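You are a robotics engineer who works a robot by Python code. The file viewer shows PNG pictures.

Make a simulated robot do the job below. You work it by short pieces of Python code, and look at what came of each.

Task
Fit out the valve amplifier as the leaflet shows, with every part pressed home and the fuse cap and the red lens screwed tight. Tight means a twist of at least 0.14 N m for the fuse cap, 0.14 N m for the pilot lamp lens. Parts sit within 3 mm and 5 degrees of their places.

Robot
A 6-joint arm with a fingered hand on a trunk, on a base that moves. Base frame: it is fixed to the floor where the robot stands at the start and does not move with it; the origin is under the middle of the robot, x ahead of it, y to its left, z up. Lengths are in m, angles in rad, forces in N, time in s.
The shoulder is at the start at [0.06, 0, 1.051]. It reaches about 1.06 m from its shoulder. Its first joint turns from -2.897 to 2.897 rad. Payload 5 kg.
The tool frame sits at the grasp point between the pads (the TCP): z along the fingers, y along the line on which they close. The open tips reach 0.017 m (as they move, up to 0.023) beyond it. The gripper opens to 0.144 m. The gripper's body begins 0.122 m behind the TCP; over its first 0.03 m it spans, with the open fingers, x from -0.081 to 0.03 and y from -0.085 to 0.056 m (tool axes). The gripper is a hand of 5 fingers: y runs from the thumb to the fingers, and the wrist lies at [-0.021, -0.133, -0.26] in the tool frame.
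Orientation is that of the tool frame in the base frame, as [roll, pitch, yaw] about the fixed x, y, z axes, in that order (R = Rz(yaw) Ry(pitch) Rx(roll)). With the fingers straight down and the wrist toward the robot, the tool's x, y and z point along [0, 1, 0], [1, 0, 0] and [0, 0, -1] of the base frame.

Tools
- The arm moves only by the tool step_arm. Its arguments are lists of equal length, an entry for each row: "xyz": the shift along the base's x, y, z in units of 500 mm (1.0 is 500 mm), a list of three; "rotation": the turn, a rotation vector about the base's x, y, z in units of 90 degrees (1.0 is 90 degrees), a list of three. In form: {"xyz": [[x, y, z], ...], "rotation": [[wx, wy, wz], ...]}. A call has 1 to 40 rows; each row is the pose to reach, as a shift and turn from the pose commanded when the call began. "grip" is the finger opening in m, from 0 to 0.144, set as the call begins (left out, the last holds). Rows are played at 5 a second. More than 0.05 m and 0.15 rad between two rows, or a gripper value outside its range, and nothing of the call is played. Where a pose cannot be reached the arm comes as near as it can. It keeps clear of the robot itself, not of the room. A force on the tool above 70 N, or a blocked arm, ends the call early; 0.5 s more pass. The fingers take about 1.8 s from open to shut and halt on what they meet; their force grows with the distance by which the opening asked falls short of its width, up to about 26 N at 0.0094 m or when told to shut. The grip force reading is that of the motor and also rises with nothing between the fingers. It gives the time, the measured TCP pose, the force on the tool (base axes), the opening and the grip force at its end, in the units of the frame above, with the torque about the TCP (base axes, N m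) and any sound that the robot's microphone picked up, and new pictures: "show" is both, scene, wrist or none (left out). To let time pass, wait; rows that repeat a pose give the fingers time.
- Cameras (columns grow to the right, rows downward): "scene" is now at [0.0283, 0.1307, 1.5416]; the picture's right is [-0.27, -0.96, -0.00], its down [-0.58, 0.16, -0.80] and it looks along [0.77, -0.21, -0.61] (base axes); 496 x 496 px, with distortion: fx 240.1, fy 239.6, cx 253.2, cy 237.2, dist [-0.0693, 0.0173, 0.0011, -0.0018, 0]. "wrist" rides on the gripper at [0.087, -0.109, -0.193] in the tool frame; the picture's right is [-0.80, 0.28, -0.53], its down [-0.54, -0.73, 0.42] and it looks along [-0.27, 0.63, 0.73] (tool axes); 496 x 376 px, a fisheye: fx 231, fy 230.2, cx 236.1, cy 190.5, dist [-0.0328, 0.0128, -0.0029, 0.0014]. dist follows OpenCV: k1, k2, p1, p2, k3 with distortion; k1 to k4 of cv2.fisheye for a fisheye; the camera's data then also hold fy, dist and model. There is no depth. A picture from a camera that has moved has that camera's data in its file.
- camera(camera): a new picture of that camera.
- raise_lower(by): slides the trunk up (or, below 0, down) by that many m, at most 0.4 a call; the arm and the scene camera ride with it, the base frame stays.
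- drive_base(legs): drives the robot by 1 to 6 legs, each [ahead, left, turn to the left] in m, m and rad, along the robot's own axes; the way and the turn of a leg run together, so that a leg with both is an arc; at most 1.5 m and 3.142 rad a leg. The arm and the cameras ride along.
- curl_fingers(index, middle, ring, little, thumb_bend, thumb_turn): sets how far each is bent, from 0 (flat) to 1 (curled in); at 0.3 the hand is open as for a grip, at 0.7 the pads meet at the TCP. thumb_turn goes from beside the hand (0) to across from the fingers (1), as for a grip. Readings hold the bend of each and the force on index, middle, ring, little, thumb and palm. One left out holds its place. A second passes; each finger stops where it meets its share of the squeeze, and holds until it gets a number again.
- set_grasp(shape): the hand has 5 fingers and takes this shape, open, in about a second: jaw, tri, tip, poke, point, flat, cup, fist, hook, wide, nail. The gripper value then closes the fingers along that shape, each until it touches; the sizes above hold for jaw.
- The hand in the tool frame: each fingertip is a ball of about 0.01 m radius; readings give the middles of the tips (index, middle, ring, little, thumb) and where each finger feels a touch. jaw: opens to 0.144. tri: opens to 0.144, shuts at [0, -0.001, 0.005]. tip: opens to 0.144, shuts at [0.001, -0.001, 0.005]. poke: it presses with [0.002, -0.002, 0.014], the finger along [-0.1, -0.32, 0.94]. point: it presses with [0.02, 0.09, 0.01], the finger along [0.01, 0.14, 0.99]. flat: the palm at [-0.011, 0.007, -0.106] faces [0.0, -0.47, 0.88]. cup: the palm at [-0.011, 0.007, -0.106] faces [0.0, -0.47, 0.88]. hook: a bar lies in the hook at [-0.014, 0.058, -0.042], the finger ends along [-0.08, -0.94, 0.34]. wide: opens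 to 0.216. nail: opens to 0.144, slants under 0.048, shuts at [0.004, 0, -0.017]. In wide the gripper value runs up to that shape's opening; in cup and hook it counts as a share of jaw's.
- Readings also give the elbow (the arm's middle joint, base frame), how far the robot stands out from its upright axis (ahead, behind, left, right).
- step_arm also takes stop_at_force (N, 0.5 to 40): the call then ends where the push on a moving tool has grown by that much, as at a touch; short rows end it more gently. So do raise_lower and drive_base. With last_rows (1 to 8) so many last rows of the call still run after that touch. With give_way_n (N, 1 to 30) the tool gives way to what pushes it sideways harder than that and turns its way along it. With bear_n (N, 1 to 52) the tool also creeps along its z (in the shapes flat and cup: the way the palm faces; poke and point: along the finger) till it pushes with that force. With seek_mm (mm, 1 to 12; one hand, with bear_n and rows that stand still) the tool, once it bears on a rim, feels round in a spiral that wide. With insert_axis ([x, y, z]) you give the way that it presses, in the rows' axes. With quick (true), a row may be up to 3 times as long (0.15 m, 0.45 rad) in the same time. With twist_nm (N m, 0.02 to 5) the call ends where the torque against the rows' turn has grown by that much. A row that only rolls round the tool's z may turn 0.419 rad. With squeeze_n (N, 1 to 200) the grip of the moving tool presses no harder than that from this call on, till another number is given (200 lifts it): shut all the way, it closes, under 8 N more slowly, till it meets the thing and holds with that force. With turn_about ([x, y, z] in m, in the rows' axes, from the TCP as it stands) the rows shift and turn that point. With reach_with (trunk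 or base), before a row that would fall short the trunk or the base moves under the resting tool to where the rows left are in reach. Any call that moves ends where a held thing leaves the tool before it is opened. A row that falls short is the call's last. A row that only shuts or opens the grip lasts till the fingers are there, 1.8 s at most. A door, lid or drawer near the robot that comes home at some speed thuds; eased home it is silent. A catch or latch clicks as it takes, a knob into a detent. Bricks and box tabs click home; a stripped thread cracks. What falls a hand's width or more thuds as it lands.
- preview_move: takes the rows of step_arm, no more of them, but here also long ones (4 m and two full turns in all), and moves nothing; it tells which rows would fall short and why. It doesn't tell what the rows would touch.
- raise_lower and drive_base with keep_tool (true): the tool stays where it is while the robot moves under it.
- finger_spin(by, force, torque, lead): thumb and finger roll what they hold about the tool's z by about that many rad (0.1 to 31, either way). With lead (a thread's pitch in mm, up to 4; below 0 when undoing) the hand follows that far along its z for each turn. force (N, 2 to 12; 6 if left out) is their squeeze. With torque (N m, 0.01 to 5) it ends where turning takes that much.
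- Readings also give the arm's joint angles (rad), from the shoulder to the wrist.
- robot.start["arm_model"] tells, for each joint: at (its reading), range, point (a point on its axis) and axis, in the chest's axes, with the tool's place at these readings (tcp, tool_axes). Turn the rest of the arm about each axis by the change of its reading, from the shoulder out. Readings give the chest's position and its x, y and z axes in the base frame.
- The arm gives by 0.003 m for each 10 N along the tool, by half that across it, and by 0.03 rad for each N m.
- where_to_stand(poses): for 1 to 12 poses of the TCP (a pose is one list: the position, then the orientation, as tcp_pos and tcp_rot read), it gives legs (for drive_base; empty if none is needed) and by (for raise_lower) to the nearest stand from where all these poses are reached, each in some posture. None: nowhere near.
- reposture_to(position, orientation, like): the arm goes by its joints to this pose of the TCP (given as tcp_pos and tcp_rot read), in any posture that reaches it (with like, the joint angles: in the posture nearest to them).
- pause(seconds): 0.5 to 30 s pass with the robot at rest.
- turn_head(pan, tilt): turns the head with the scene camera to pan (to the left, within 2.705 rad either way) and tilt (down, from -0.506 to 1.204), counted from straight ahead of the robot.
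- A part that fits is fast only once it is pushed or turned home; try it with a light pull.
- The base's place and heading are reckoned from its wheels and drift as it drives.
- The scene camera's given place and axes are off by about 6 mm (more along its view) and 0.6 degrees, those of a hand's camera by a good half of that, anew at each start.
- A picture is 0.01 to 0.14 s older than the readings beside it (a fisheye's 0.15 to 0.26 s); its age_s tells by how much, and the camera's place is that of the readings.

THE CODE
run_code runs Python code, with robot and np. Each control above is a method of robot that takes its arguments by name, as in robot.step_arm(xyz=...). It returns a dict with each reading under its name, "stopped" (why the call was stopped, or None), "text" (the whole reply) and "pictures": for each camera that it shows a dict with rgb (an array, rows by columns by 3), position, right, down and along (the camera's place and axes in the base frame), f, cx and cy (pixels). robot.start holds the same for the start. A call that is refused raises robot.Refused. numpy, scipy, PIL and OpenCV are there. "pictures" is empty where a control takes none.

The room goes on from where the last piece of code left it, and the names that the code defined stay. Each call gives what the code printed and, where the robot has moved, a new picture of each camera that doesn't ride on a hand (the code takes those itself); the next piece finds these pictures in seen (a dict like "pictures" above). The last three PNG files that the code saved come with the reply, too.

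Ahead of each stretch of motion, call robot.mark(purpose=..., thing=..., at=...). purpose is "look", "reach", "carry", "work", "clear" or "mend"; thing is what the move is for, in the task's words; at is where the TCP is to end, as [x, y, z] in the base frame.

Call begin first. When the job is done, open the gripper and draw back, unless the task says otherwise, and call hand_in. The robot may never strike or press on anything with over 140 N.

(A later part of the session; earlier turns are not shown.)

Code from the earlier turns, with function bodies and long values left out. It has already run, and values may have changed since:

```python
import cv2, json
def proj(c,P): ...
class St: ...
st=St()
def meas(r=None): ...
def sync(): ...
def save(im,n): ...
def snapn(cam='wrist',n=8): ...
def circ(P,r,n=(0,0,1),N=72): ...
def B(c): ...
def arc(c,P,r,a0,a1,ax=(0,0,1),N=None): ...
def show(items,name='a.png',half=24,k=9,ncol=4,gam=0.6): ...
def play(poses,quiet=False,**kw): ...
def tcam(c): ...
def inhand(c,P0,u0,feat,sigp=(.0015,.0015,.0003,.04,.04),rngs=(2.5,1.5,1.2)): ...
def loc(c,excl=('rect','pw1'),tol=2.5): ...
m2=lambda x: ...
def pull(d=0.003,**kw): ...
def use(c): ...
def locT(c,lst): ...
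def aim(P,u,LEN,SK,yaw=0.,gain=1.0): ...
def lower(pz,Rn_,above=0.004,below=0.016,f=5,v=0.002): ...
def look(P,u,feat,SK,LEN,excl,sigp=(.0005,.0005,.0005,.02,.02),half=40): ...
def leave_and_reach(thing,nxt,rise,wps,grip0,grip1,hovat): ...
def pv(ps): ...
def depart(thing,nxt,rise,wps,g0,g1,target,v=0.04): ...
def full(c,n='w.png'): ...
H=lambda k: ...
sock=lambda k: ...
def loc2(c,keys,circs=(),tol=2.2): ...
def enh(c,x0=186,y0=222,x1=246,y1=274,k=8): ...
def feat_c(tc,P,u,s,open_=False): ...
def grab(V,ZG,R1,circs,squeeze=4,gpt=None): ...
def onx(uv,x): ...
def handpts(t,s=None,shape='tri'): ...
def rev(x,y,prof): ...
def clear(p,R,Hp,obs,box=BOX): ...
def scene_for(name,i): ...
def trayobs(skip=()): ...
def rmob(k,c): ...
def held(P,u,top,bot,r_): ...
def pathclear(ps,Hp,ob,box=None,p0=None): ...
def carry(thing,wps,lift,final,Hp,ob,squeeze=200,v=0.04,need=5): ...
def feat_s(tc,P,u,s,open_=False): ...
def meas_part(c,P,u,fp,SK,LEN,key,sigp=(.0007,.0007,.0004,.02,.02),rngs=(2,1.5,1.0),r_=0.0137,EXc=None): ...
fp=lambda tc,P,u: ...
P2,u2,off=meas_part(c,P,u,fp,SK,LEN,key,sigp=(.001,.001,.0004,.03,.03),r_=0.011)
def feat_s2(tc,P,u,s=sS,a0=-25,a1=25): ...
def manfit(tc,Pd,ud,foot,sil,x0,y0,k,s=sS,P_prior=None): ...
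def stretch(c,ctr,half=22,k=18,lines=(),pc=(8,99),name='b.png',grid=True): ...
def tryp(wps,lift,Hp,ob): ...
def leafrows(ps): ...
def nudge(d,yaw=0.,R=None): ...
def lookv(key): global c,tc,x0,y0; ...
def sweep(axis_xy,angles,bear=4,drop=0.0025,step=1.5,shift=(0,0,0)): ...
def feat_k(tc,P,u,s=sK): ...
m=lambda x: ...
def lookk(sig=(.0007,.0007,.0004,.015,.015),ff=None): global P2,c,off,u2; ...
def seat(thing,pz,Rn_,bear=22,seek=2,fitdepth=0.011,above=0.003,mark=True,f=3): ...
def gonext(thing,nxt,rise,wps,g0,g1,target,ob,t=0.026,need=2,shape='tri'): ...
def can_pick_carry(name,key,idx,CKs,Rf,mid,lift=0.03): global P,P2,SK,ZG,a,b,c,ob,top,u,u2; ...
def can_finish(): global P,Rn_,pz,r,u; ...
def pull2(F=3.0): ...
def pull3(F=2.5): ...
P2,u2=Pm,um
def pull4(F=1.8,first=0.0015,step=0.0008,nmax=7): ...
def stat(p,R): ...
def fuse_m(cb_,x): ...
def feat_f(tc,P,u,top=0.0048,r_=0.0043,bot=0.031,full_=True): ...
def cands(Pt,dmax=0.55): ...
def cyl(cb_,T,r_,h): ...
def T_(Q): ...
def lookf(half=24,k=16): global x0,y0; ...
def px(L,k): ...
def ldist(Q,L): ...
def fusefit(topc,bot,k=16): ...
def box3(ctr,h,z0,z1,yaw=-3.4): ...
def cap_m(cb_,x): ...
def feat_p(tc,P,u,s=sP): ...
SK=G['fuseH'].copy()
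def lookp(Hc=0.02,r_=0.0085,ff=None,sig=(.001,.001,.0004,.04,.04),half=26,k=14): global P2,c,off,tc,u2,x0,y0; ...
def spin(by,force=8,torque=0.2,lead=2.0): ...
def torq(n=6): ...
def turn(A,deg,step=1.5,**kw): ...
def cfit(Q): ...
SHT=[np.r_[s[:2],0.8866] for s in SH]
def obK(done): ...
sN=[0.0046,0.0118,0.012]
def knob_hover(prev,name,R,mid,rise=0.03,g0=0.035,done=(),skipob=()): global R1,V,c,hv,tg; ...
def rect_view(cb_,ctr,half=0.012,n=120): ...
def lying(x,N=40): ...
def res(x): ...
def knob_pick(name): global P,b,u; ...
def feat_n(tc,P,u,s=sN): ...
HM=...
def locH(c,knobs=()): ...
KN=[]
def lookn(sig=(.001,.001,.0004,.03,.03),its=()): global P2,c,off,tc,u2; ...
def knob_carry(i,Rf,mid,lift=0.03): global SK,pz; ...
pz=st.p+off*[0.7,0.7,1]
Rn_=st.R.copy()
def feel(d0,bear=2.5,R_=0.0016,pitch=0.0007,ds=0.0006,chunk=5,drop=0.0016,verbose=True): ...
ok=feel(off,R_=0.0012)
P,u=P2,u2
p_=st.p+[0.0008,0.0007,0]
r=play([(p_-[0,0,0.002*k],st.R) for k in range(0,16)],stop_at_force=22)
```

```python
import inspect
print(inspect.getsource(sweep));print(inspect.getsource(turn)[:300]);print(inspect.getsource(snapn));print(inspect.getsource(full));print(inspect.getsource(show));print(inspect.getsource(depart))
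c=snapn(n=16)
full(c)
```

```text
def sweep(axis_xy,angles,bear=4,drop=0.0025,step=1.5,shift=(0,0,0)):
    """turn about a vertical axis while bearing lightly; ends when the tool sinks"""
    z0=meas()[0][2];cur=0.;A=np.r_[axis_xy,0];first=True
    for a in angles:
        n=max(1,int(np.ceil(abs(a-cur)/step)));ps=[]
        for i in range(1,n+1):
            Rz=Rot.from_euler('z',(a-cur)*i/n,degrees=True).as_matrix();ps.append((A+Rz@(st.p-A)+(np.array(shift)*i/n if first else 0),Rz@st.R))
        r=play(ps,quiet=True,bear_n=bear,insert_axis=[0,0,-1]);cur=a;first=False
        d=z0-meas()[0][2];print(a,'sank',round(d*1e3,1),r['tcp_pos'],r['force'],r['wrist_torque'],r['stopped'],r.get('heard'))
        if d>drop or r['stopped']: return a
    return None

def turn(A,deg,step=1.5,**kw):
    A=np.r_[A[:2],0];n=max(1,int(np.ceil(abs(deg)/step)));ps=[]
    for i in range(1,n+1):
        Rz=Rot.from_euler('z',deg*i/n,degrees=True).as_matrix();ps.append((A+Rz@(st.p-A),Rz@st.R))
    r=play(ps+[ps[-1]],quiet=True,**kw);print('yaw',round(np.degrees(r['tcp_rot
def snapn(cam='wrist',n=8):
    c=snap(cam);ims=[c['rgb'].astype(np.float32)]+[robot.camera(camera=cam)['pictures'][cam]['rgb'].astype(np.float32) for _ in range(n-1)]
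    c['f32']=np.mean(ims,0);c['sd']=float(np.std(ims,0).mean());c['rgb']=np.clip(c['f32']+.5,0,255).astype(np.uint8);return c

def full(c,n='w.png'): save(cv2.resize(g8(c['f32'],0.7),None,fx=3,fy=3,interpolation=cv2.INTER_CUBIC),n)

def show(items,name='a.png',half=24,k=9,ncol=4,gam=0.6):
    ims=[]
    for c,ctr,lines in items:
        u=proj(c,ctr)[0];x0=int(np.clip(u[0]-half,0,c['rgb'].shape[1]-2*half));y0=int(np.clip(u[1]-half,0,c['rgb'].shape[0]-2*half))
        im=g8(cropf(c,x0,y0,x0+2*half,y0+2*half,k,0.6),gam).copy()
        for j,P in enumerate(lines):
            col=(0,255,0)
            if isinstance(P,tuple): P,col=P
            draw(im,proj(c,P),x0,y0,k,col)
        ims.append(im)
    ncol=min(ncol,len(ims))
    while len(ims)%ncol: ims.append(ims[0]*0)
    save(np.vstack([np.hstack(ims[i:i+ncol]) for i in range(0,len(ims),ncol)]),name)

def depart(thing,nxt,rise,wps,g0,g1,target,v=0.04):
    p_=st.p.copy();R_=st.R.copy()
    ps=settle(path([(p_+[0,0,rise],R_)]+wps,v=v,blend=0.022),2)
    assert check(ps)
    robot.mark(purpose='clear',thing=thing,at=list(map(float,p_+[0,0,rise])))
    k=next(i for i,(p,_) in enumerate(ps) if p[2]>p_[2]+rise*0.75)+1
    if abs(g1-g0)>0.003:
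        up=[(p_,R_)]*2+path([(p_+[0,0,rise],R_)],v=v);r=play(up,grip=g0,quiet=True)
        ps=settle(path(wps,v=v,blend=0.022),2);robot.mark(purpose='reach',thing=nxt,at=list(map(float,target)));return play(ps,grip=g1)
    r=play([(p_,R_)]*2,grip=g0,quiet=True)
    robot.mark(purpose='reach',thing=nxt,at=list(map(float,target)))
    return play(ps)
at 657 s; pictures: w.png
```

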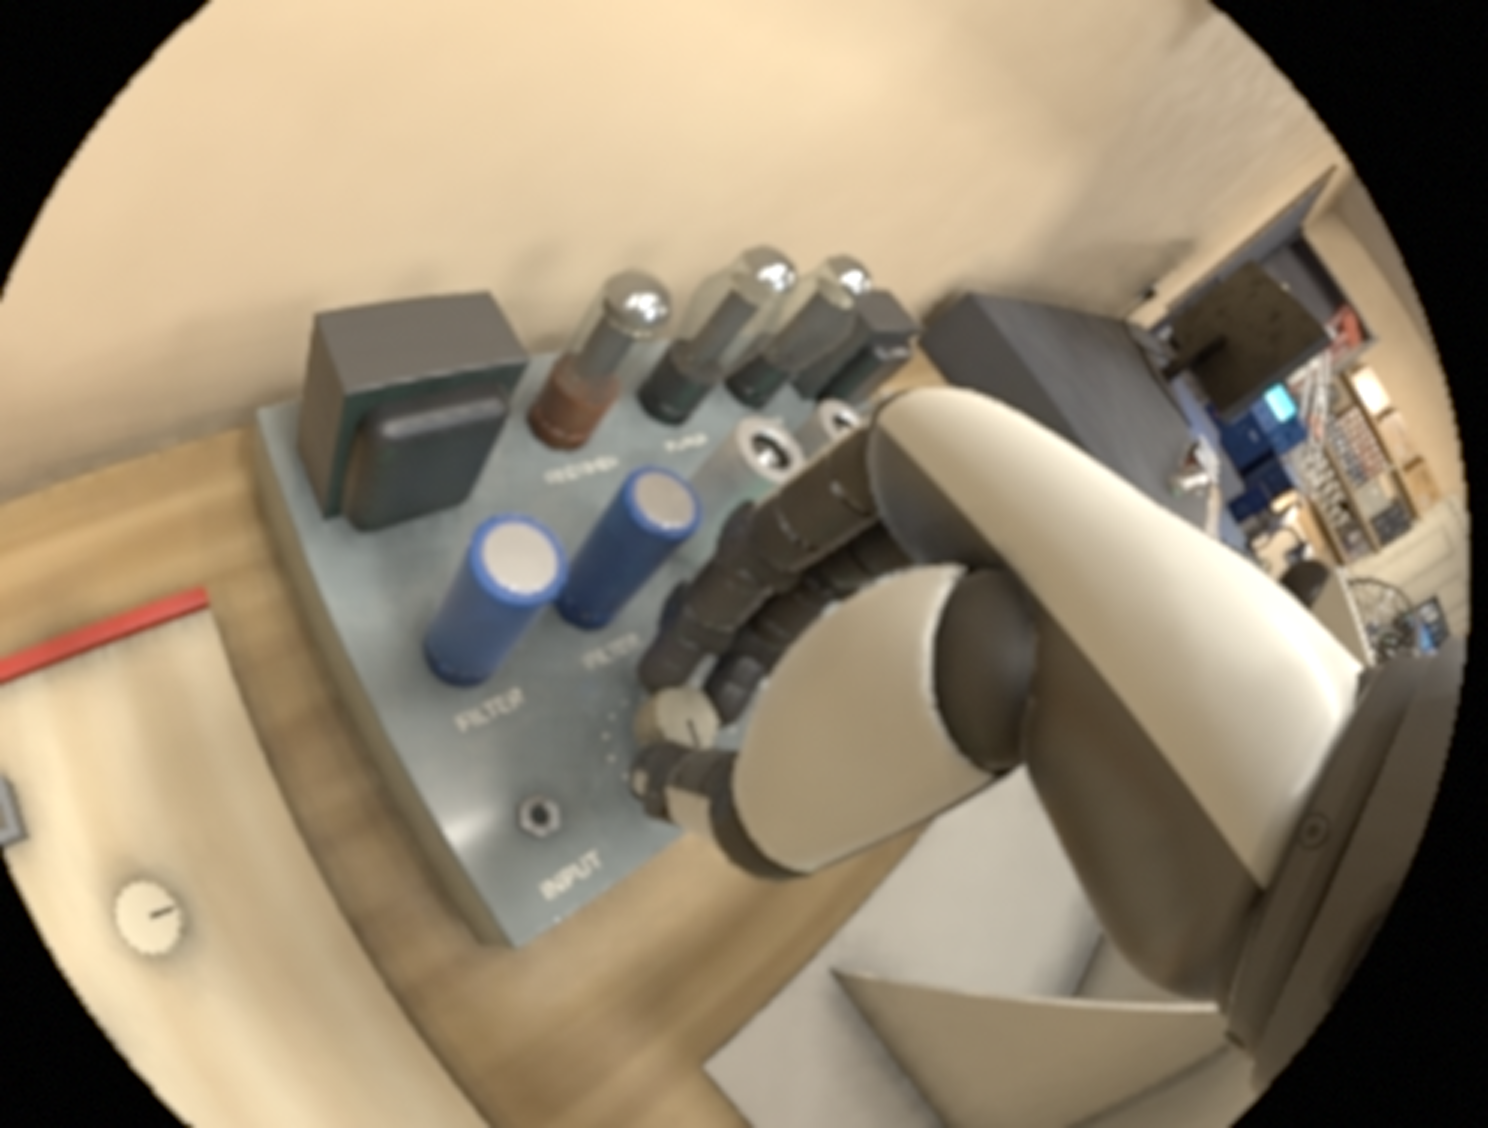

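```python
locH(c,KN);use(c);cb=B(c)
top=st.p+st.R@(P2+sN[0]*u2);print(top,sN)
im=rect_view(cb,top,half=0.03,n=600);lo,hi=np.percentile(im,(2,99.5));im=(np.clip((im-lo)/(hi-lo),0,1)*255).astype(np.uint8)
im2=rect_view(cb,np.r_[SK[:2],0.8736],half=0.03,n=600);lo,hi=np.percentile(im2,(2,99.5));im2=(np.clip((im2-lo)/(hi-lo),0,1)*255).astype(np.uint8)
save(np.hstack([im,im2]),'a.png')
s=snapn('scene',n=24);full(s,'s.png')
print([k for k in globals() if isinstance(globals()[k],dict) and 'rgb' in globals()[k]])
import os;print(os.getcwd(),os.listdir('.'))
```

```text
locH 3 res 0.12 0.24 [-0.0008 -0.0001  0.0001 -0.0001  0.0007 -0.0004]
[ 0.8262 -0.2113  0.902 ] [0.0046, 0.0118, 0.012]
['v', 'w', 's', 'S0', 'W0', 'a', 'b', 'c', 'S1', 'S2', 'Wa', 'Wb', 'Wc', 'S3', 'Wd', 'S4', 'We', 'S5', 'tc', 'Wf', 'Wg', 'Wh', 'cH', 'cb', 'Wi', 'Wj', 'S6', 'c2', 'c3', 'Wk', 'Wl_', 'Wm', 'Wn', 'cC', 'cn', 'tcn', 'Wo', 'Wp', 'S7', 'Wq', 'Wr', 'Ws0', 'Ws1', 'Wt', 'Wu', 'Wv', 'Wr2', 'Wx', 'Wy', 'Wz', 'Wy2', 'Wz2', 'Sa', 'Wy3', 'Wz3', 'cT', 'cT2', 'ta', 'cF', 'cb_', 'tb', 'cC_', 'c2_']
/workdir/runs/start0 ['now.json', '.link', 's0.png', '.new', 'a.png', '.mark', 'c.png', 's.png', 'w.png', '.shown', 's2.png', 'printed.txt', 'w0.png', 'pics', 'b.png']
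at 657 s; pictures: a.png, s.png
```

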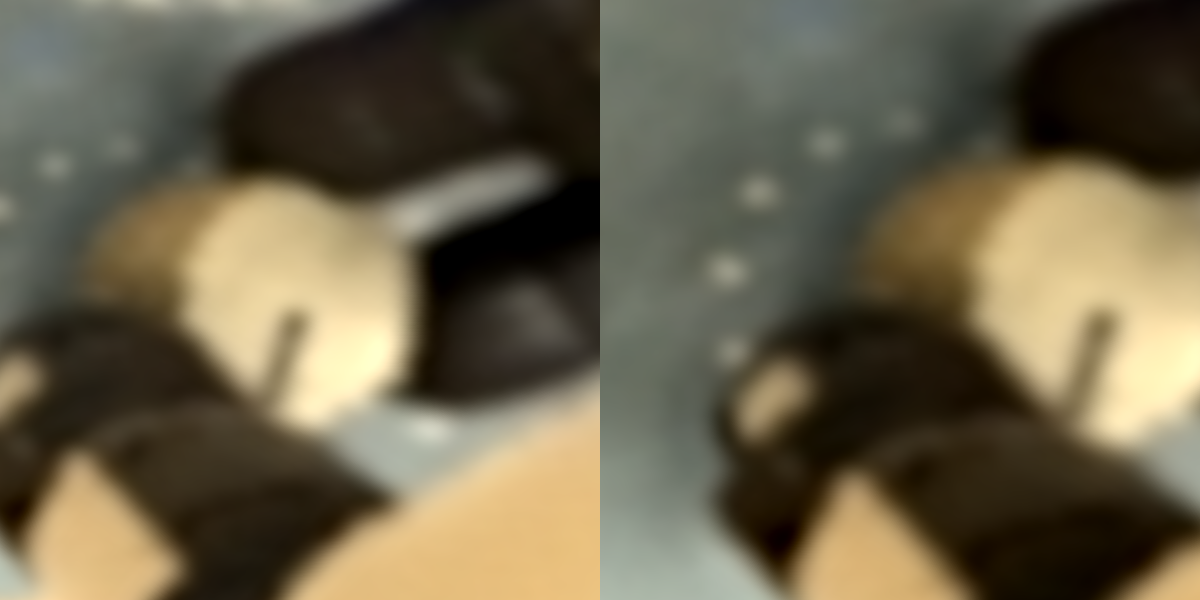

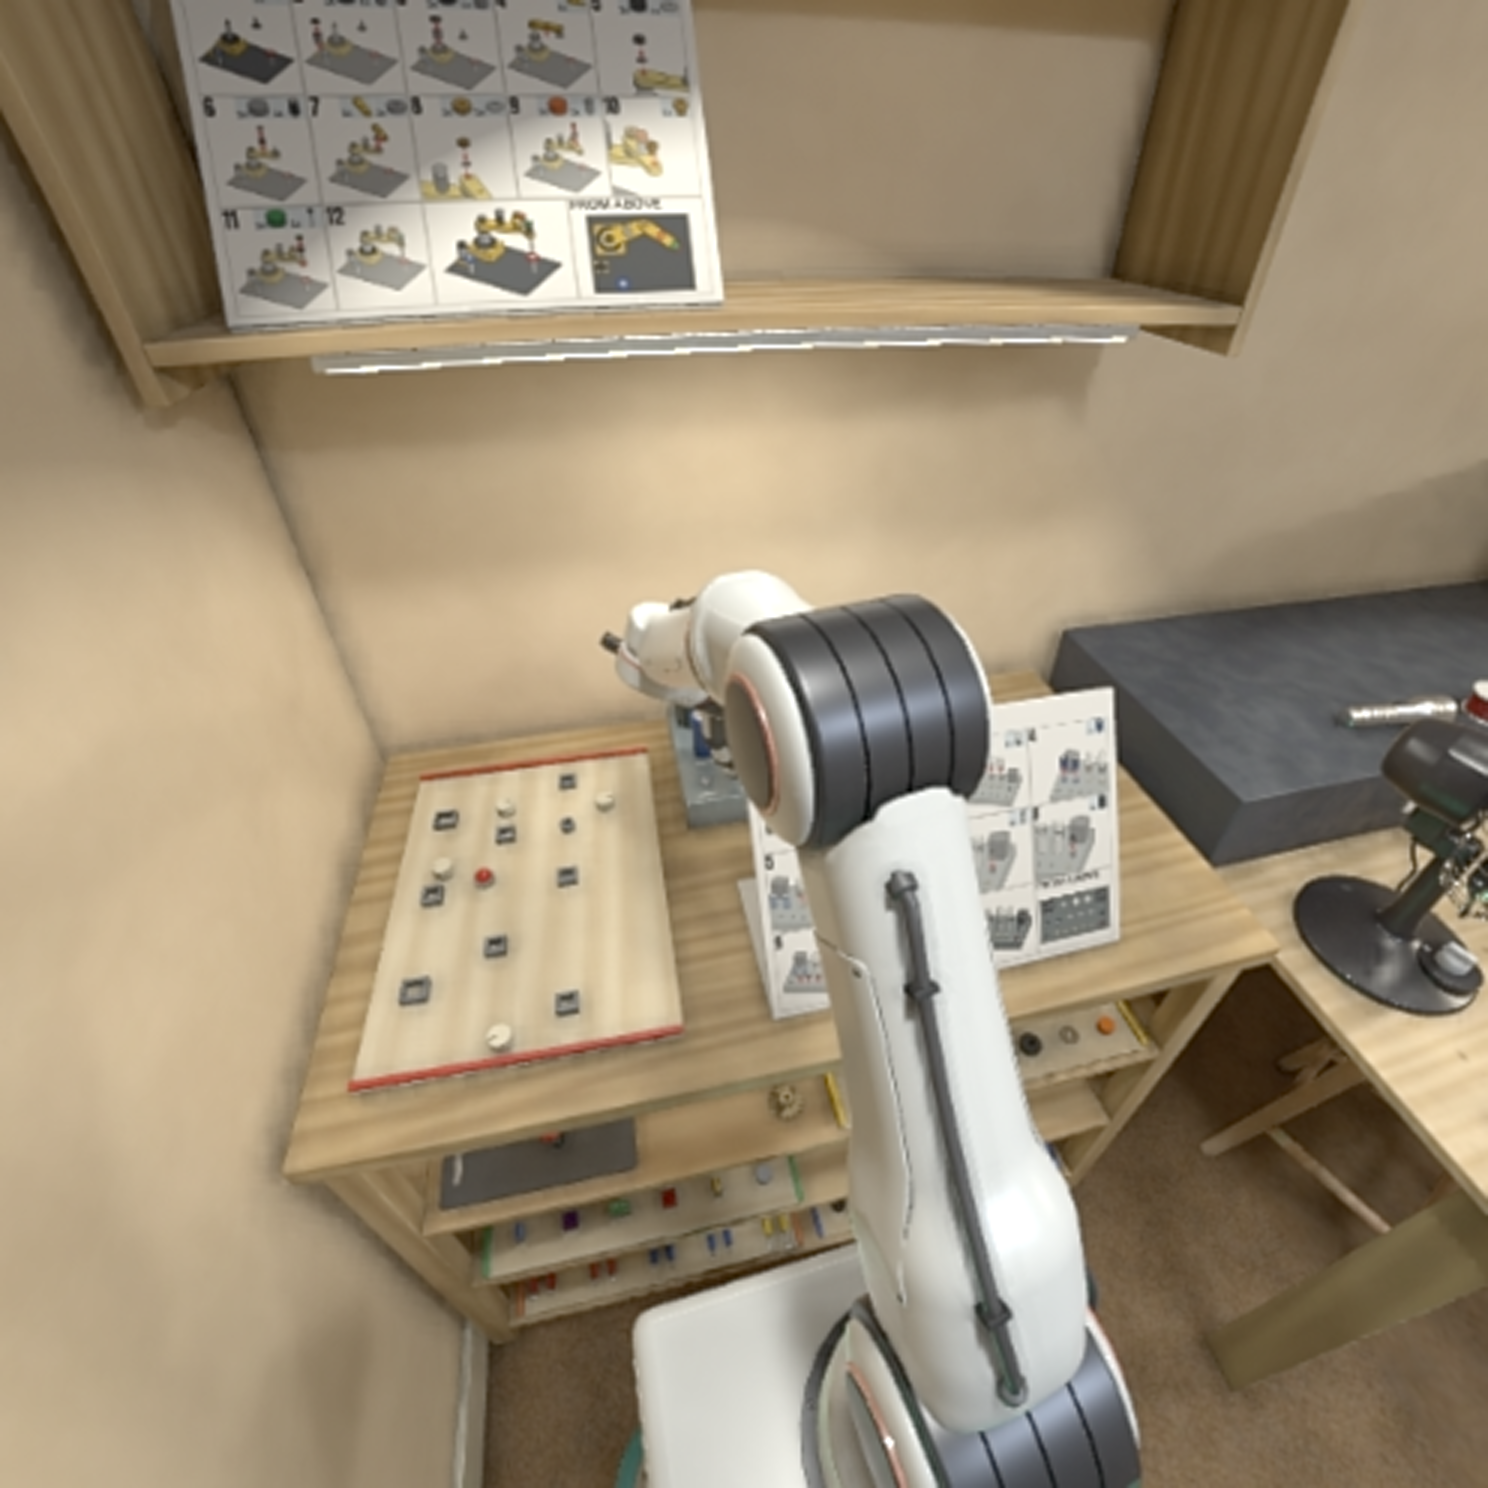

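```python
for i,L in list(enumerate(st.log))[-22:]:
    print(i,L['time_s'],L['tcp_pos'],np.degrees(L['tcp_rot']).round(1),L['force'],L['wrist_torque'],L['finger forces'],str(L['stopped'])[:120])
print(st.r['text'])
```

```text
163 600.5 [0.826, -0.2122, 0.8903] [179.9  -4.6  25.8] [-0.2, 0.0, 5.6] [0.02, 0.05, 0.04] [17.9, 0.0, 0.0, 0.0, 18.6, 0.0] stopped in row 11: the force on the tool changed by as much as was asked; the commanded pose now lies on the row's line,
164 603.6 [0.7729, -0.0287, 0.8464] [-177.7  -24.6   28.1] [0.0, 0.6, -0.4] [0.05, -0.02, 0.05] [17.3, 0.0, 0.0, 0.1, 17.3, 0.0] None
165 604.2 [0.7693, -0.0297, 0.8471] [-177.7  -24.5   28.2] [-0.3, 0.3, -0.6] [-0.02, 0.01, -0.01] [17.6, 0.0, 0.0, 0.0, 17.4, 0.0] None
166 605.4 [0.7692, -0.0297, 0.8474] [-177.8  -24.5   28.2] [0.4, 0.2, 2.0] [-0.04, 0.0, 0.01] [1.0, 0.0, 0.0, 0.0, 0.2, 0.0] None
167 607.4 [0.7729, -0.0298, 0.8795] [177.8  -2.1  31. ] [-0.3, 0.1, 0.4] [-0.01, 0.03, 0.03] [0.0, 0.0, 0.1, 0.0, 0.1, 0.0] None
168 625.7 [0.7805, -0.0227, 0.8766] [-179.7   35.1   32.9] [0.2, -0.1, -0.7] [0.01, -0.02, 0.0] [0.0, 0.0, 0.0, 0.0, 0.0, 0.1] None
169 627.8 [0.7808, -0.0213, 0.8491] [180.   35.3  33.1] [0.8, 0.2, -0.1] [-0.02, 0.0, 0.02] [0.1, 0.0, 0.0, 0.0, 0.1, 0.0] None
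170 629.7 [0.7807, -0.0211, 0.849] [-179.9   35.3   33.2] [-1.1, -0.1, -1.2] [0.02, 0.0, 0.04] [5.2, 0.0, 0.1, 0.0, 5.7, 0.1] None
171 632.7 [0.7696, -0.0273, 0.8521] [-179.9  -33.4   23.7] [0.0, 0.0, -0.4] [-0.04, 0.03, 0.02] [4.9, 0.1, 0.1, 0.0, 4.8, 0.0] None
172 633.7 [0.7681, -0.0285, 0.8467] [-179.9  -33.4   23.7] [-0.6, -0.3, 2.6] [0.06, 0.0, -0.01] [5.6, 0.1, 0.0, 0.0, 5.9, 0.1] None
173 635.8 [0.7683, -0.0286, 0.8466] [-179.8  -33.4   23.5] [0.3, 0.0, 2.8] [0.07, 0.01, 0.0] [0.6, 0.0, 0.0, 0.1, 2.4, 0.1] None
174 638.1 [0.7734, -0.0276, 0.891] [178.1  -1.8  31.2] [0.5, -1.1, -0.2] [0.04, -0.02, 0.03] [0.0, 0.1, 0.0, 0.0, 0.1, 0.0] None
175 642.5 [0.7724, -0.0279, 0.876] [178.   -1.9  31.3] [-0.1, -0.2, 0.7] [0.03, 0.0, -0.02] [0.1, 0.0, 0.0, 0.0, 0.0, 0.0] None
176 643.5 [0.7731, -0.0275, 0.8468] [178.1  -1.9  31.2] [-1.3, -0.3, 0.4] [0.0, 0.0, -0.01] [0.0, 0.0, 0.0, 0.1, 0.5, 0.0] None
177 645.0 [0.773, -0.0274, 0.847] [178.1  -1.9  31.2] [-0.5, -0.3, 1.4] [0.04, 0.01, 0.01] [2.1, 1.8, 0.0, 0.1, 4.6, 0.0] None
178 647.8 [0.825, -0.213, 0.9069] [177.8  -2.4  31.3] [-0.6, -0.2, -1.2] [-0.01, -0.01, 0.01] [13.4, 14.1, 0.0, 0.0, 24.2, 0.1] None
179 648.8 [0.8254, -0.2106, 0.9044] [177.8  -2.2  31.7] [-0.3, 0.0, 0.6] [0.02, 0.03, 0.02] [13.4, 14.2, 0.0, 0.1, 24.3, 0.0] None
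180 650.8 [0.8263, -0.2107, 0.9034] [177.8  -2.2  31.7] [-0.2, 0.3, 1.5] [0.05, 0.03, -0.03] [15.5, 13.6, 0.0, 0.0, 25.3, 0.1] stopped in row 7: the force on the tool changed by as much as was asked; the commanded pose now lies on the row's line, 
181 652.2 [0.8258, -0.2112, 0.9034] [177.7  -2.3  31.7] [0.6, 1.9, 2.8] [0.07, -0.01, -0.02] [15.9, 13.0, 0.1, 0.1, 25.8, 0.0] None
182 653.5 [0.8261, -0.2113, 0.9022] [177.7  -2.2  31.8] [3.0, -0.8, 2.9] [-0.01, -0.02, 0.02] [16.2, 14.0, 0.0, 0.0, 24.5, 0.0] None
183 654.2 [0.8257, -0.2118, 0.9023] [177.8  -2.3  31.7] [2.7, 2.4, 2.2] [0.06, -0.02, 0.04] [16.2, 14.0, 0.0, 0.0, 25.7, 0.0] None
184 656.7 [0.8268, -0.2115, 0.9014] [177.8  -2.5  31.7] [0.4, 1.4, 4.6] [0.03, -0.01, 0.02] [15.8, 14.9, 0.0, 0.1, 26.0, 0.1] stopped in row 10: the force on the tool changed by as much as was asked; the commanded pose now lies on the row's line,
time_s: 656.7
tcp_pos: [0.8268, -0.2115, 0.9014]
tcp_rot: [3.103, -0.043, 0.553]
force: [0.4, 1.4, 4.6]
wrist_torque: [0.03, -0.01, 0.02]
width: 0.014
gripper_force: 25.9
shape: tri
bend: [0.67, 0.67, 1.0, 1.0, 0.64, 1.0]
finger forces: [15.8, 14.9, 0.0, 0.1, 26.0, 0.1]
fingertips: [[0.0133, 0.0142, 0.0062], [-0.0114, 0.0155, 0.0053], [-0.0359, -0.0058, -0.093], [-0.0531, -0.0087, -0.0996], [0.0004, -0.0199, 0.0041]]
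touch: [[0.0078, 0.0092, 0.0051], [-0.0085, 0.0092, 0.0049], -, -, [-0.0002, -0.0114, 0.0043]]
joint angles: [-0.106, 0.503, 0.0, 1.628, -1.105, 0.979, 1.41]
elbow: [0.3551, -0.1453, 1.3384]
joints allow a turn about the tool's z of: [1.396, -0.698]
trunk travel left (down, up): [-0.46, 0.13]
robot x, y, heading: [0.0905, -0.1681, 0.001]
stands out: [0.784, 0.319, 0.319, 0.319]
chest position: [0.0945, -0.1683, 1.0504]
chest axes: [[1.0, 0.0025, -0.0011], [-0.0025, 1.0, -0.0005], [0.0011, 0.0005, 1.0]]
head pan, tilt: [-0.272, 0.651]
stopped in row 10: the force on the tool changed by as much as was asked; the commanded pose now lies on the row's line, as far along as the tool got
at 657 s; pictures: none, as the robot has not moved
```

```python
robot.mark(purpose='work',thing='knob',at=[0.8262,-0.2113,0.891])
sync();z0=st.p[2]
r=play([(st.p,st.R)]*6,bear_n=33,insert_axis=[0,0,-1])
print(z0-meas()[0][2],r['fingertips'],r['touch'])
```

```text
stopped: None | time_s=658.4 tcp_pos=[0.8258, -0.2098, 0.8894] tcp_rot=[3.102, -0.048, 0.551] force=[-6.6, 1.5, 24.9] mean force=[-3.62, 0.8, 19.95] wrist_torque=[0.14, 0.12, -0.07] width=0.0138 gripper_force=26.7 finger forces=[13.1, 17.7, 0.1, 0.0, 37.3, 0.1]
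    touch : [[0.0106, 0.0111, 0.0044], [-0.0084, 0.0094, 0.004], None, None, [0.001, -0.0136, 0.0062]]
0.01200000000000001 [[0.0128, 0.0122, 0.0053], [-0.0116, 0.013, 0.0031], [-0.0359, -0.0058, -0.093], [-0.0531, -0.0087, -0.0996], [-0.0015, -0.0181, 0.0028]] [[0.0106, 0.0111, 0.0044], [-0.0084, 0.0094, 0.004], None, None, [0.001, -0.0136, 0.0062]]
at 658 s; pictures: scene
```

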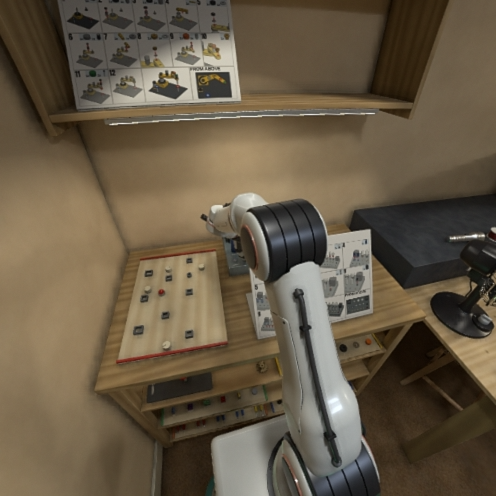

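```python
c_old=c
c=snapn(n=12);locH(c,KN);use(c);tc=tcam(c)
Pold=P2.copy()
show([(tcam(c_old),P+[0,0,0.0],[]),(tc,P+[0,0,0.0],[]),(tc,P+[0,0,0.0],feat_n(tc,P2,u2)+[T_(circ(SK,0.003)),T_(circ(np.r_[SK[:2],0.8736],0.0118))])],half=30,k=8,ncol=3,gam=0.9)
print(st.p,meas()[0])
```

```text
locH 1 res 0.05 0.05 [-0.0005 -0.0005  0.0003 -0.0006  0.0004 -0.0002]
[ 0.8245 -0.2105  0.8905] [ 0.8258 -0.2098  0.8894]
at 658 s; pictures: a.png
```

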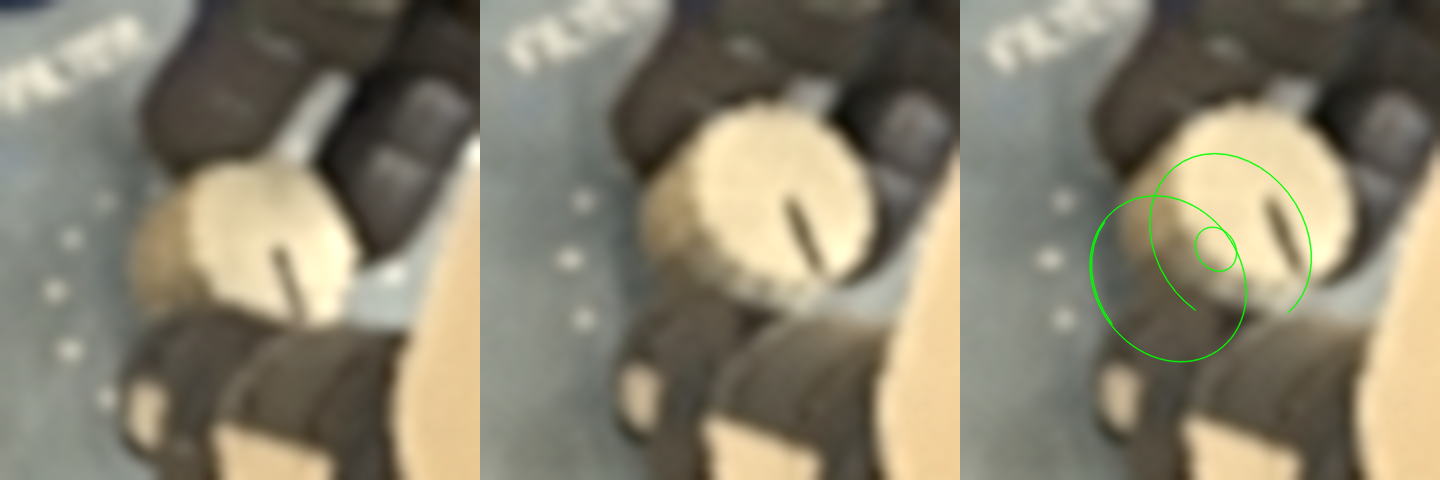

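```python
Pg=P2-np.array([0,0,0.0095])
P3,u3,e,it=inhand(c,Pg,u2,lambda tc,P,u:[arc(tc,P+sN[0]*u,sN[1],-300,60,u),arc(tc,P-sN[2]*u,sN[1],-60,5,u)],sigp=(.002,.002,.002,.08,.08),rngs=(3,2,1))
print(P3,u3,e,st.p+st.R@(P3-sN[2]*u3),st.R@u3)
show([it,(tc,P+[0,0,0.0],[])],half=30,k=8,ncol=3,gam=0.9)
print(sorted(os.listdir('pics'))[-10:],len(os.listdir('pics')))
for k in ['cT','cT2','ta','cF','tb','cC_','c2_','c2','c3','a','b','w','v','cn']:
    q=globals()[k];print(k,q.get('cam'),np.round(q['position'],3),{kk:q[kk] for kk in q if kk in('t','time_s','tcp_pos')}, list(q.keys()) if k=='cT' else '')
```

```text
[ 0.0043 -0.0001 -0.0105] [ 0.1289  0.0609 -0.9898] [0.0004 0.0006 0.0009 0.0132 0.0127] [ 0.8266 -0.2083  0.8892] [0.0817 0.0247 0.9963]
['995_wrist.json', '995_wrist.png', '996_wrist.json', '996_wrist.png', '997_wrist.json', '997_wrist.png', '998_wrist.json', '998_wrist.png', '999_wrist.json', '999_wrist.png'] 3592
cT wrist [ 0.6   -0.002  1.113] {} ['position', 'right', 'down', 'along', 'f', 'cx', 'cy', 'fy', 'dist', 'model', 'age_s', 'rgb', 'tcp', 'Rt', 'r', 'id', 'cam', 'f32', 'sd']
cT2 wrist [0.615 0.126 1.12 ] {} 
ta None [ 0.084 -0.105 -0.193] {} 
cF wrist [0.863 0.171 1.085] {} 
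tb None [ 0.084 -0.105 -0.193] {} 
cC_ wrist [0.694 0.172 1.08 ] {} 
c2_ wrist [0.781 0.113 1.073] {} 
c2 wrist [0.622 0.146 1.126] {} 
c3 wrist [0.622 0.146 1.126] {} 
a wrist [0.693 0.17  1.046] {} 
b wrist [0.782 0.114 1.039] {} 
w None [ 0.264 -0.258  1.358] {} 
v wrist [ 0.903 -0.123  1.145] {} 
cn wrist [ 0.905 -0.128  1.146] {}
at 658 s; pictures: a.png
```

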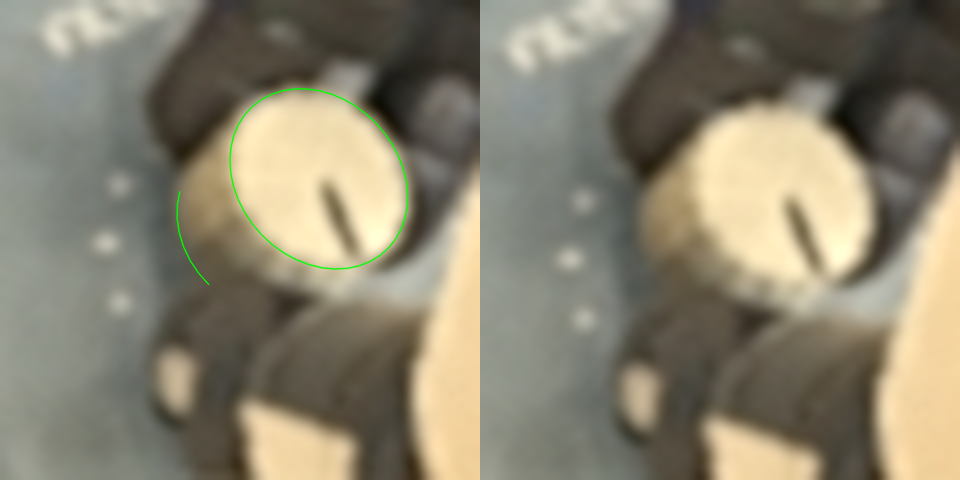

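```python
import json,glob
from PIL import Image
fs=sorted(glob.glob('pics/*_wrist.json'),key=lambda f:int(os.path.basename(f).split('_')[0]))
J=[json.load(open(f)) for f in fs];print(J[-1].keys())
groups=[]
for f,j in zip(fs,J):
    key=tuple(np.round(j['position'],4))+tuple(np.round(j['along'],3))
    if groups and groups[-1][0]==key: groups[-1][1].append(f)
    else: groups.append((key,[f],j))
print(len(groups))
for gi,(key,fl,j) in enumerate(groups):
    cc={k:(np.array(v) if isinstance(v,list) else v) for k,v in j.items()}
    vis=[]
    for i in range(5):
        uv=proj(cc,SHT[i])[0];d=np.linalg.norm(SHT[i]-cc['position'])
        if 10<uv[0]<486 and 10<uv[1]<366 and cv2.pointPolygonTest(HM,(float(uv[0]*3+1),float(uv[1]*3+1)),True)<-10 and d<0.3: vis.append((i,round(d,3)))
    print(gi,os.path.basename(fl[0]),len(fl),np.round(j['position'],3),vis)
```

```text
091] []
36 496_wrist.json 12 [ 0.962 -0.065  1.154] []
37 511_wrist.json 12 [ 0.965 -0.069  1.146] []
38 527_wrist.json 12 [ 0.975 -0.084  1.15 ] []
39 542_wrist.json 12 [ 0.982 -0.088  1.135] []
40 559_wrist.json 8 [0.701 0.069 1.123] []
41 569_wrist.json 8 [0.701 0.067 1.082] []
42 578_wrist.json 8 [0.7   0.068 1.082] []
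43 589_wrist.json 12 [ 0.831 -0.093  1.145] [(0, np.float64(0.284))]
44 604_wrist.json 12 [ 0.846 -0.09   1.129] [(0, np.float64(0.271)), (1, np.float64(0.296))]
45 633_wrist.json 8 [0.775 0.001 1.111] []
46 643_wrist.json 8 [ 0.775 -0.003  1.072] []
47 652_wrist.json 8 [ 0.775 -0.003  1.072] []
48 663_wrist.json 12 [ 0.861 -0.144  1.133] [(0, np.float64(0.258)), (1, np.float64(0.274))]
49 678_wrist.json 12 [ 0.864 -0.147  1.131] [(0, np.float64(0.256)), (1, np.float64(0.272))]
50 692_wrist.json 20 [ 0.867 -0.147  1.132] [(0, np.float64(0.257)), (1, np.float64(0.273))]
51 715_wrist.json 8 [ 0.882 -0.152  1.122] [(0, np.float64(0.249)), (1, np.float64(0.265))]
52 737_wrist.json 8 [0.427 0.049 1.119] []
53 747_wrist.json 8 [0.426 0.048 1.076] []
54 756_wrist.json 8 [0.426 0.048 1.076] []
55 767_wrist.json 8 [ 0.894 -0.202  1.137] [(1, np.float64(0.266)), (2, np.float64(0.281))]
56 777_wrist.json 8 [ 0.9   -0.194  1.128] [(1, np.float64(0.262)), (2, np.float64(0.278))]
57 788_wrist.json 8 [ 0.891 -0.186  1.108] [(1, np.float64(0.242)), (2, np.float64(0.261))]
58 802_wrist.json 8 [ 0.6   -0.002  1.113] []
59 812_wrist.json 8 [ 0.6   -0.002  1.071] []
60 821_wrist.json 8 [ 0.6   -0.002  1.071] []
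61 845_wrist.json 8 [ 0.85 -0.26  1.13] [(0, np.float64(0.25)), (1, np.float64(0.245)), (2, np.float64(0.249)), (3, np.float64(0.263)), (4, np.float64(0.284))]
62 856_wrist.json 24 [ 0.844 -0.263  1.128] [(0, np.float64(0.248)), (1, np.float64(0.242)), (2, np.float64(0.246)), (3, np.float64(0.259)), (4, np.float64(0.28))]
63 882_wrist.json 16 [ 0.852 -0.261  1.133] [(0, np.float64(0.253)), (1, np.float64(0.248)), (2, np.float64(0.252)), (3, np.float64(0.265)), (4, np.float64(0.286))]
64 900_wrist.json 16 [ 0.852 -0.262  1.133] [(0, np.float64(0.253)), (1, np.float64(0.248)), (2, np.float64(0.252)), (3, np.float64(0.265)), (4, np.float64(0.286))]
65 919_wrist.json 16 [ 0.853 -0.263  1.13 ] [(0, np.float64(0.25)), (1, np.float64(0.245)), (2, np.float64(0.249)), (3, np.float64(0.262)), (4, np.float64(0.282))]
66 938_wrist.json 16 [ 0.834 -0.269  1.128] [(0, np.float64(0.249)), (1, np.float64(0.242)), (2, np.float64(0.245)), (3, np.float64(0.257)), (4, np.float64(0.277))]
67 957_wrist.json 16 [ 0.86  -0.261  1.128] [(0, np.float64(0.249)), (1, np.float64(0.244)), (2, np.float64(0.249)), (3, np.float64(0.262)), (4, np.float64(0.283))]
68 975_wrist.json 16 [ 0.866 -0.26   1.125] [(1, np.float64(0.242)), (2, np.float64(0.247)), (3, np.float64(0.26)), (4, np.float64(0.281))]
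69 993_wrist.json 16 [ 0.863 -0.261  1.119] [(1, np.float64(0.235)), (2, np.float64(0.24)), (3, np.float64(0.254)), (4, np.float64(0.275))]
70 1018_wrist.json 8 [0.615 0.126 1.12 ] []
71 1029_wrist.json 8 [0.617 0.123 1.08 ] []
72 1038_wrist.json 8 [0.617 0.123 1.082] []
73 1049_wrist.json 12 [ 0.877 -0.139  1.197] []
74 1063_wrist.json 12 [ 0.879 -0.147  1.145] [(0, np.float64(0.272)), (1, np.float64(0.287))]
75 1078_wrist.json 12 [ 0.88  -0.148  1.128] [(0, np.float64(0.255)), (1, np.float64(0.271))]
76 1098_wrist.json 8 [0.509 0.131 1.115] []
77 1108_wrist.json 8 [0.509 0.129 1.082] []
78 1117_wrist.json 8 [0.509 0.129 1.082] []
79 1127_wrist.json 12 [ 0.848 -0.203  1.196] []
80 1141_wrist.json 12 [ 0.846 -0.205  1.142] [(0, np.float64(0.256)), (1, np.float64(0.262)), (2, np.float64(0.276)), (3, np.float64(0.297))]
81 1154_wrist.json 12 [ 0.848 -0.208  1.126] [(0, np.float64(0.24)), (1, np.float64(0.246)), (2, np.float64(0.26)), (3, np.float64(0.282))]
82 1170_wrist.json 12 [ 0.847 -0.205  1.141] [(0, np.float64(0.255)), (1, np.float64(0.261)), (2, np.float64(0.275)), (3, np.float64(0.296))]
83 1183_wrist.json 12 [ 0.847 -0.207  1.127] [(0, np.float64(0.241)), (1, np.float64(0.247)), (2, np.float64(0.261)), (3, np.float64(0.283))]
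84 1202_wrist.json 8 [0.554 0.246 1.114] []
85 1212_wrist.json 8 [0.556 0.244 1.08 ] []
86 1221_wrist.json 8 [0.556 0.245 1.08 ] []
87 1231_wrist.json 12 [ 0.847 -0.261  1.198] []
88 1245_wrist.json 12 [ 0.848 -0.263  1.142] [(0, np.float64(0.261)), (1, np.float64(0.256)), (2, np.float64(0.26)), (3, np.float64(0.273)), (4, np.float64(0.292))]
89 1260_wrist.json 12 [ 0.848 -0.265  1.127] [(0, np.float64(0.248)), (1, np.float64(0.242)), (2, np.float64(0.246)), (3, np.float64(0.258)), (4, np.float64(0.279))]
90 1274_wrist.json 12 [ 0.848 -0.264  1.14 ] [(0, np.float64(0.26)), (1, np.float64(0.255)), (2, np.float64(0.258)), (3, np.float64(0.271)), (4, np.float64(0.29))]
91 1287_wrist.json 12 [ 0.846 -0.264  1.127] [(0, np.float64(0.247)), (1, np.float64(0.241)), (2, np.float64(0.245)), (3, np.float64(0.258)), (4, np.float64(0.278))]
92 1309_wrist.json 16 [0.863 0.171 1.085] []
93 1351_wrist.json 12 [0.866 0.166 1.059] []
94 1365_wrist.json 12 [0.866 0.167 1.059] []
95 1380_wrist.json 16 [ 0.9   -0.332  1.129] [(3, np.float64(0.256)), (4, np.float64(0.265))]
96 1398_wrist.json 16 [ 0.892 -0.317  1.114] [(3, np.float64(0.241)), (4, np.float64(0.254))]
97 1416_wrist.json 16 [ 0.892 -0.319  1.094] [(3, np.float64(0.222)), (4, np.float64(0.235))]
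98 1434_wrist.json 16 [ 0.892 -0.318  1.092] [(3, np.float64(0.221)), (4, np.float64(0.234))]
99 1456_wrist.json 12 [0.694 0.172 1.08 ] []
100 1470_wrist.json 12 [0.693 0.17  1.046] []
101 1484_wrist.json 12 [0.693 0.17  1.046] []
102 1498_wrist.json 16 [ 0.899 -0.333  1.128] [(3, np.float64(0.255)), (4, np.float64(0.264))]
103 1516_wrist.json 16 [ 0.9   -0.333  1.112] [(3, np.float64(0.24)), (4, np.float64(0.25))]
104 1534_wrist.json 16 [ 0.9   -0.336  1.114] [(3, np.float64(0.242)), (4, np.float64(0.25))]
105 1552_wrist.json 16 [ 0.9   -0.334  1.11 ] [(3, np.float64(0.238)), (4, np.float64(0.247))]
106 1571_wrist.json 16 [ 0.897 -0.335  1.106] [(3, np.float64(0.233)), (4, np.float64(0.242))]
107 1590_wrist.json 16 [ 0.899 -0.335  1.103] [(3, np.float64(0.231)), (4, np.float64(0.241))]
108 1608_wrist.json 16 [ 0.94  -0.351  1.098] [(3, np.float64(0.243)), (4, np.float64(0.249))]
109 1627_wrist.json 16 [ 0.876 -0.331  1.103] [(2, np.float64(0.225)), (3, np.float64(0.225)), (4, np.float64(0.235))]
110 1645_wrist.json 6 [ 0.875 -0.329  1.101] [(2, np.float64(0.222)), (3, np.float64(0.223)), (4, np.float64(0.234))]
111 1652_wrist.json 6 [ 0.894 -0.33   1.102] [(3, np.float64(0.23)), (4, np.float64(0.24))]
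112 1667_wrist.json 10 [0.802 0.068 1.075] []
113 1680_wrist.json 10 [0.798 0.068 1.043] []
114 1692_wrist.json 12 [ 0.84  -0.083  1.106] []
115 1706_wrist.json 12 [ 0.841 -0.082  1.101] []
116 1720_wrist.json 12 [ 0.842 -0.08   1.099] []
117 1734_wrist.json 32 [ 0.841 -0.081  1.088] []
118 1769_wrist.json 12 [0.721 0.06  1.062] []
119 1786_wrist.json 6 [0.78  0.113 1.073] []
120 1792_wrist.json 8 [0.781 0.113 1.073] []
121 1801_wrist.json 3 [0.78  0.113 1.073] []
122 1804_wrist.json 3 [0.781 0.113 1.073] []
123 1807_wrist.json 1 [0.78  0.113 1.073] []
124 1808_wrist.json 6 [0.781 0.113 1.073] []
125 1814_wrist.json 2 [0.78  0.113 1.073] []
126 1816_wrist.json 3 [0.781 0.113 1.073] []
127 1819_wrist.json 2 [0.78  0.113 1.073] []
128 1845_wrist.json 3 [0.781 0.113 1.073] []
129 1848_wrist.json 3 [0.78  0.113 1.073] []
130 1851_wrist.json 2 [0.781 0.113 1.073] []
131 1856_wrist.json 16 [0.877 0.169 0.985] []
132 1875_wrist.json 10 [0.873 0.172 0.955] []
133 1891_wrist.json 8 [0.692 0.057 1.056] []
134 1901_wrist.json 8 [0.692 0.057 1.056] []
135 1913_wrist.json 10 [0.781 0.114 1.068] []
136 1926_wrist.json 10 [0.782 0.114 1.039] []
137 1938_wrist.json 12 [ 0.831 -0.07   1.098] []
138 1952_wrist.json 12 [ 0.831 -0.069  1.096] []
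139 1966_wrist.json 12 [ 0.831 -0.068  1.094] []
140 1982_wrist.json 12 [ 0.831 -0.07   1.093] []
141 1996_wrist.json 28 [ 0.831 -0.069  1.093] []
142 2051_wrist.json 12 [ 0.829 -0.069  1.083] []
at 658 s; pictures: none, as the robot has not moved
```

```python
def ldg(gi):
    key,fl,j=groups[gi];cc={k:(np.array(v) if isinstance(v,list) else v) for k,v in j.items()}
    f=np.mean([np.array(Image.open(x.replace('.json','.png')).convert('RGB'),np.float32) for x in fl],0);cc['f32']=f;cc['rgb']=np.clip(f+.5,0,255).astype(np.uint8);return cc
def ncrop(cc,Pt,half=9,k=14,pc=(1,99.8)):
    uv=proj(cc,Pt)[0];x0,y0=int(uv[0]-half),int(uv[1]-half)
    im=cv2.resize(cc['f32'][y0:y0+2*half,x0:x0+2*half],None,fx=k,fy=k,interpolation=cv2.INTER_LANCZOS4);lo,hi=np.percentile(im,pc);return (np.clip((im-lo)/(hi-lo),0,1)*255).astype(np.uint8)
rows_=[]
for gi,ii in [(62,[0,1,2,3,4]),(69,[1,1,2,3,4]),(89,[0,1,2,3,4]),(109,[2,2,2,3,4])]:
    cc=ldg(gi);rows_.append(np.hstack([ncrop(cc,SHT[i]-[0,0,0.004],half=10,k=14) for i in ii]))
save(np.vstack(rows_),'a.png')
ims=[]
for gi in [118,120,131,132,133]:
    cc=ldg(gi);ims.append(ncrop(cc,np.array([0.775,-0.027,0.842]),half=28,k=7))
save(np.vstack([np.hstack(ims[:3]),np.hstack(ims[3:]+[ims[0]*0])]),'b.png')
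```

```text
at 658 s; pictures: a.png, b.png
```

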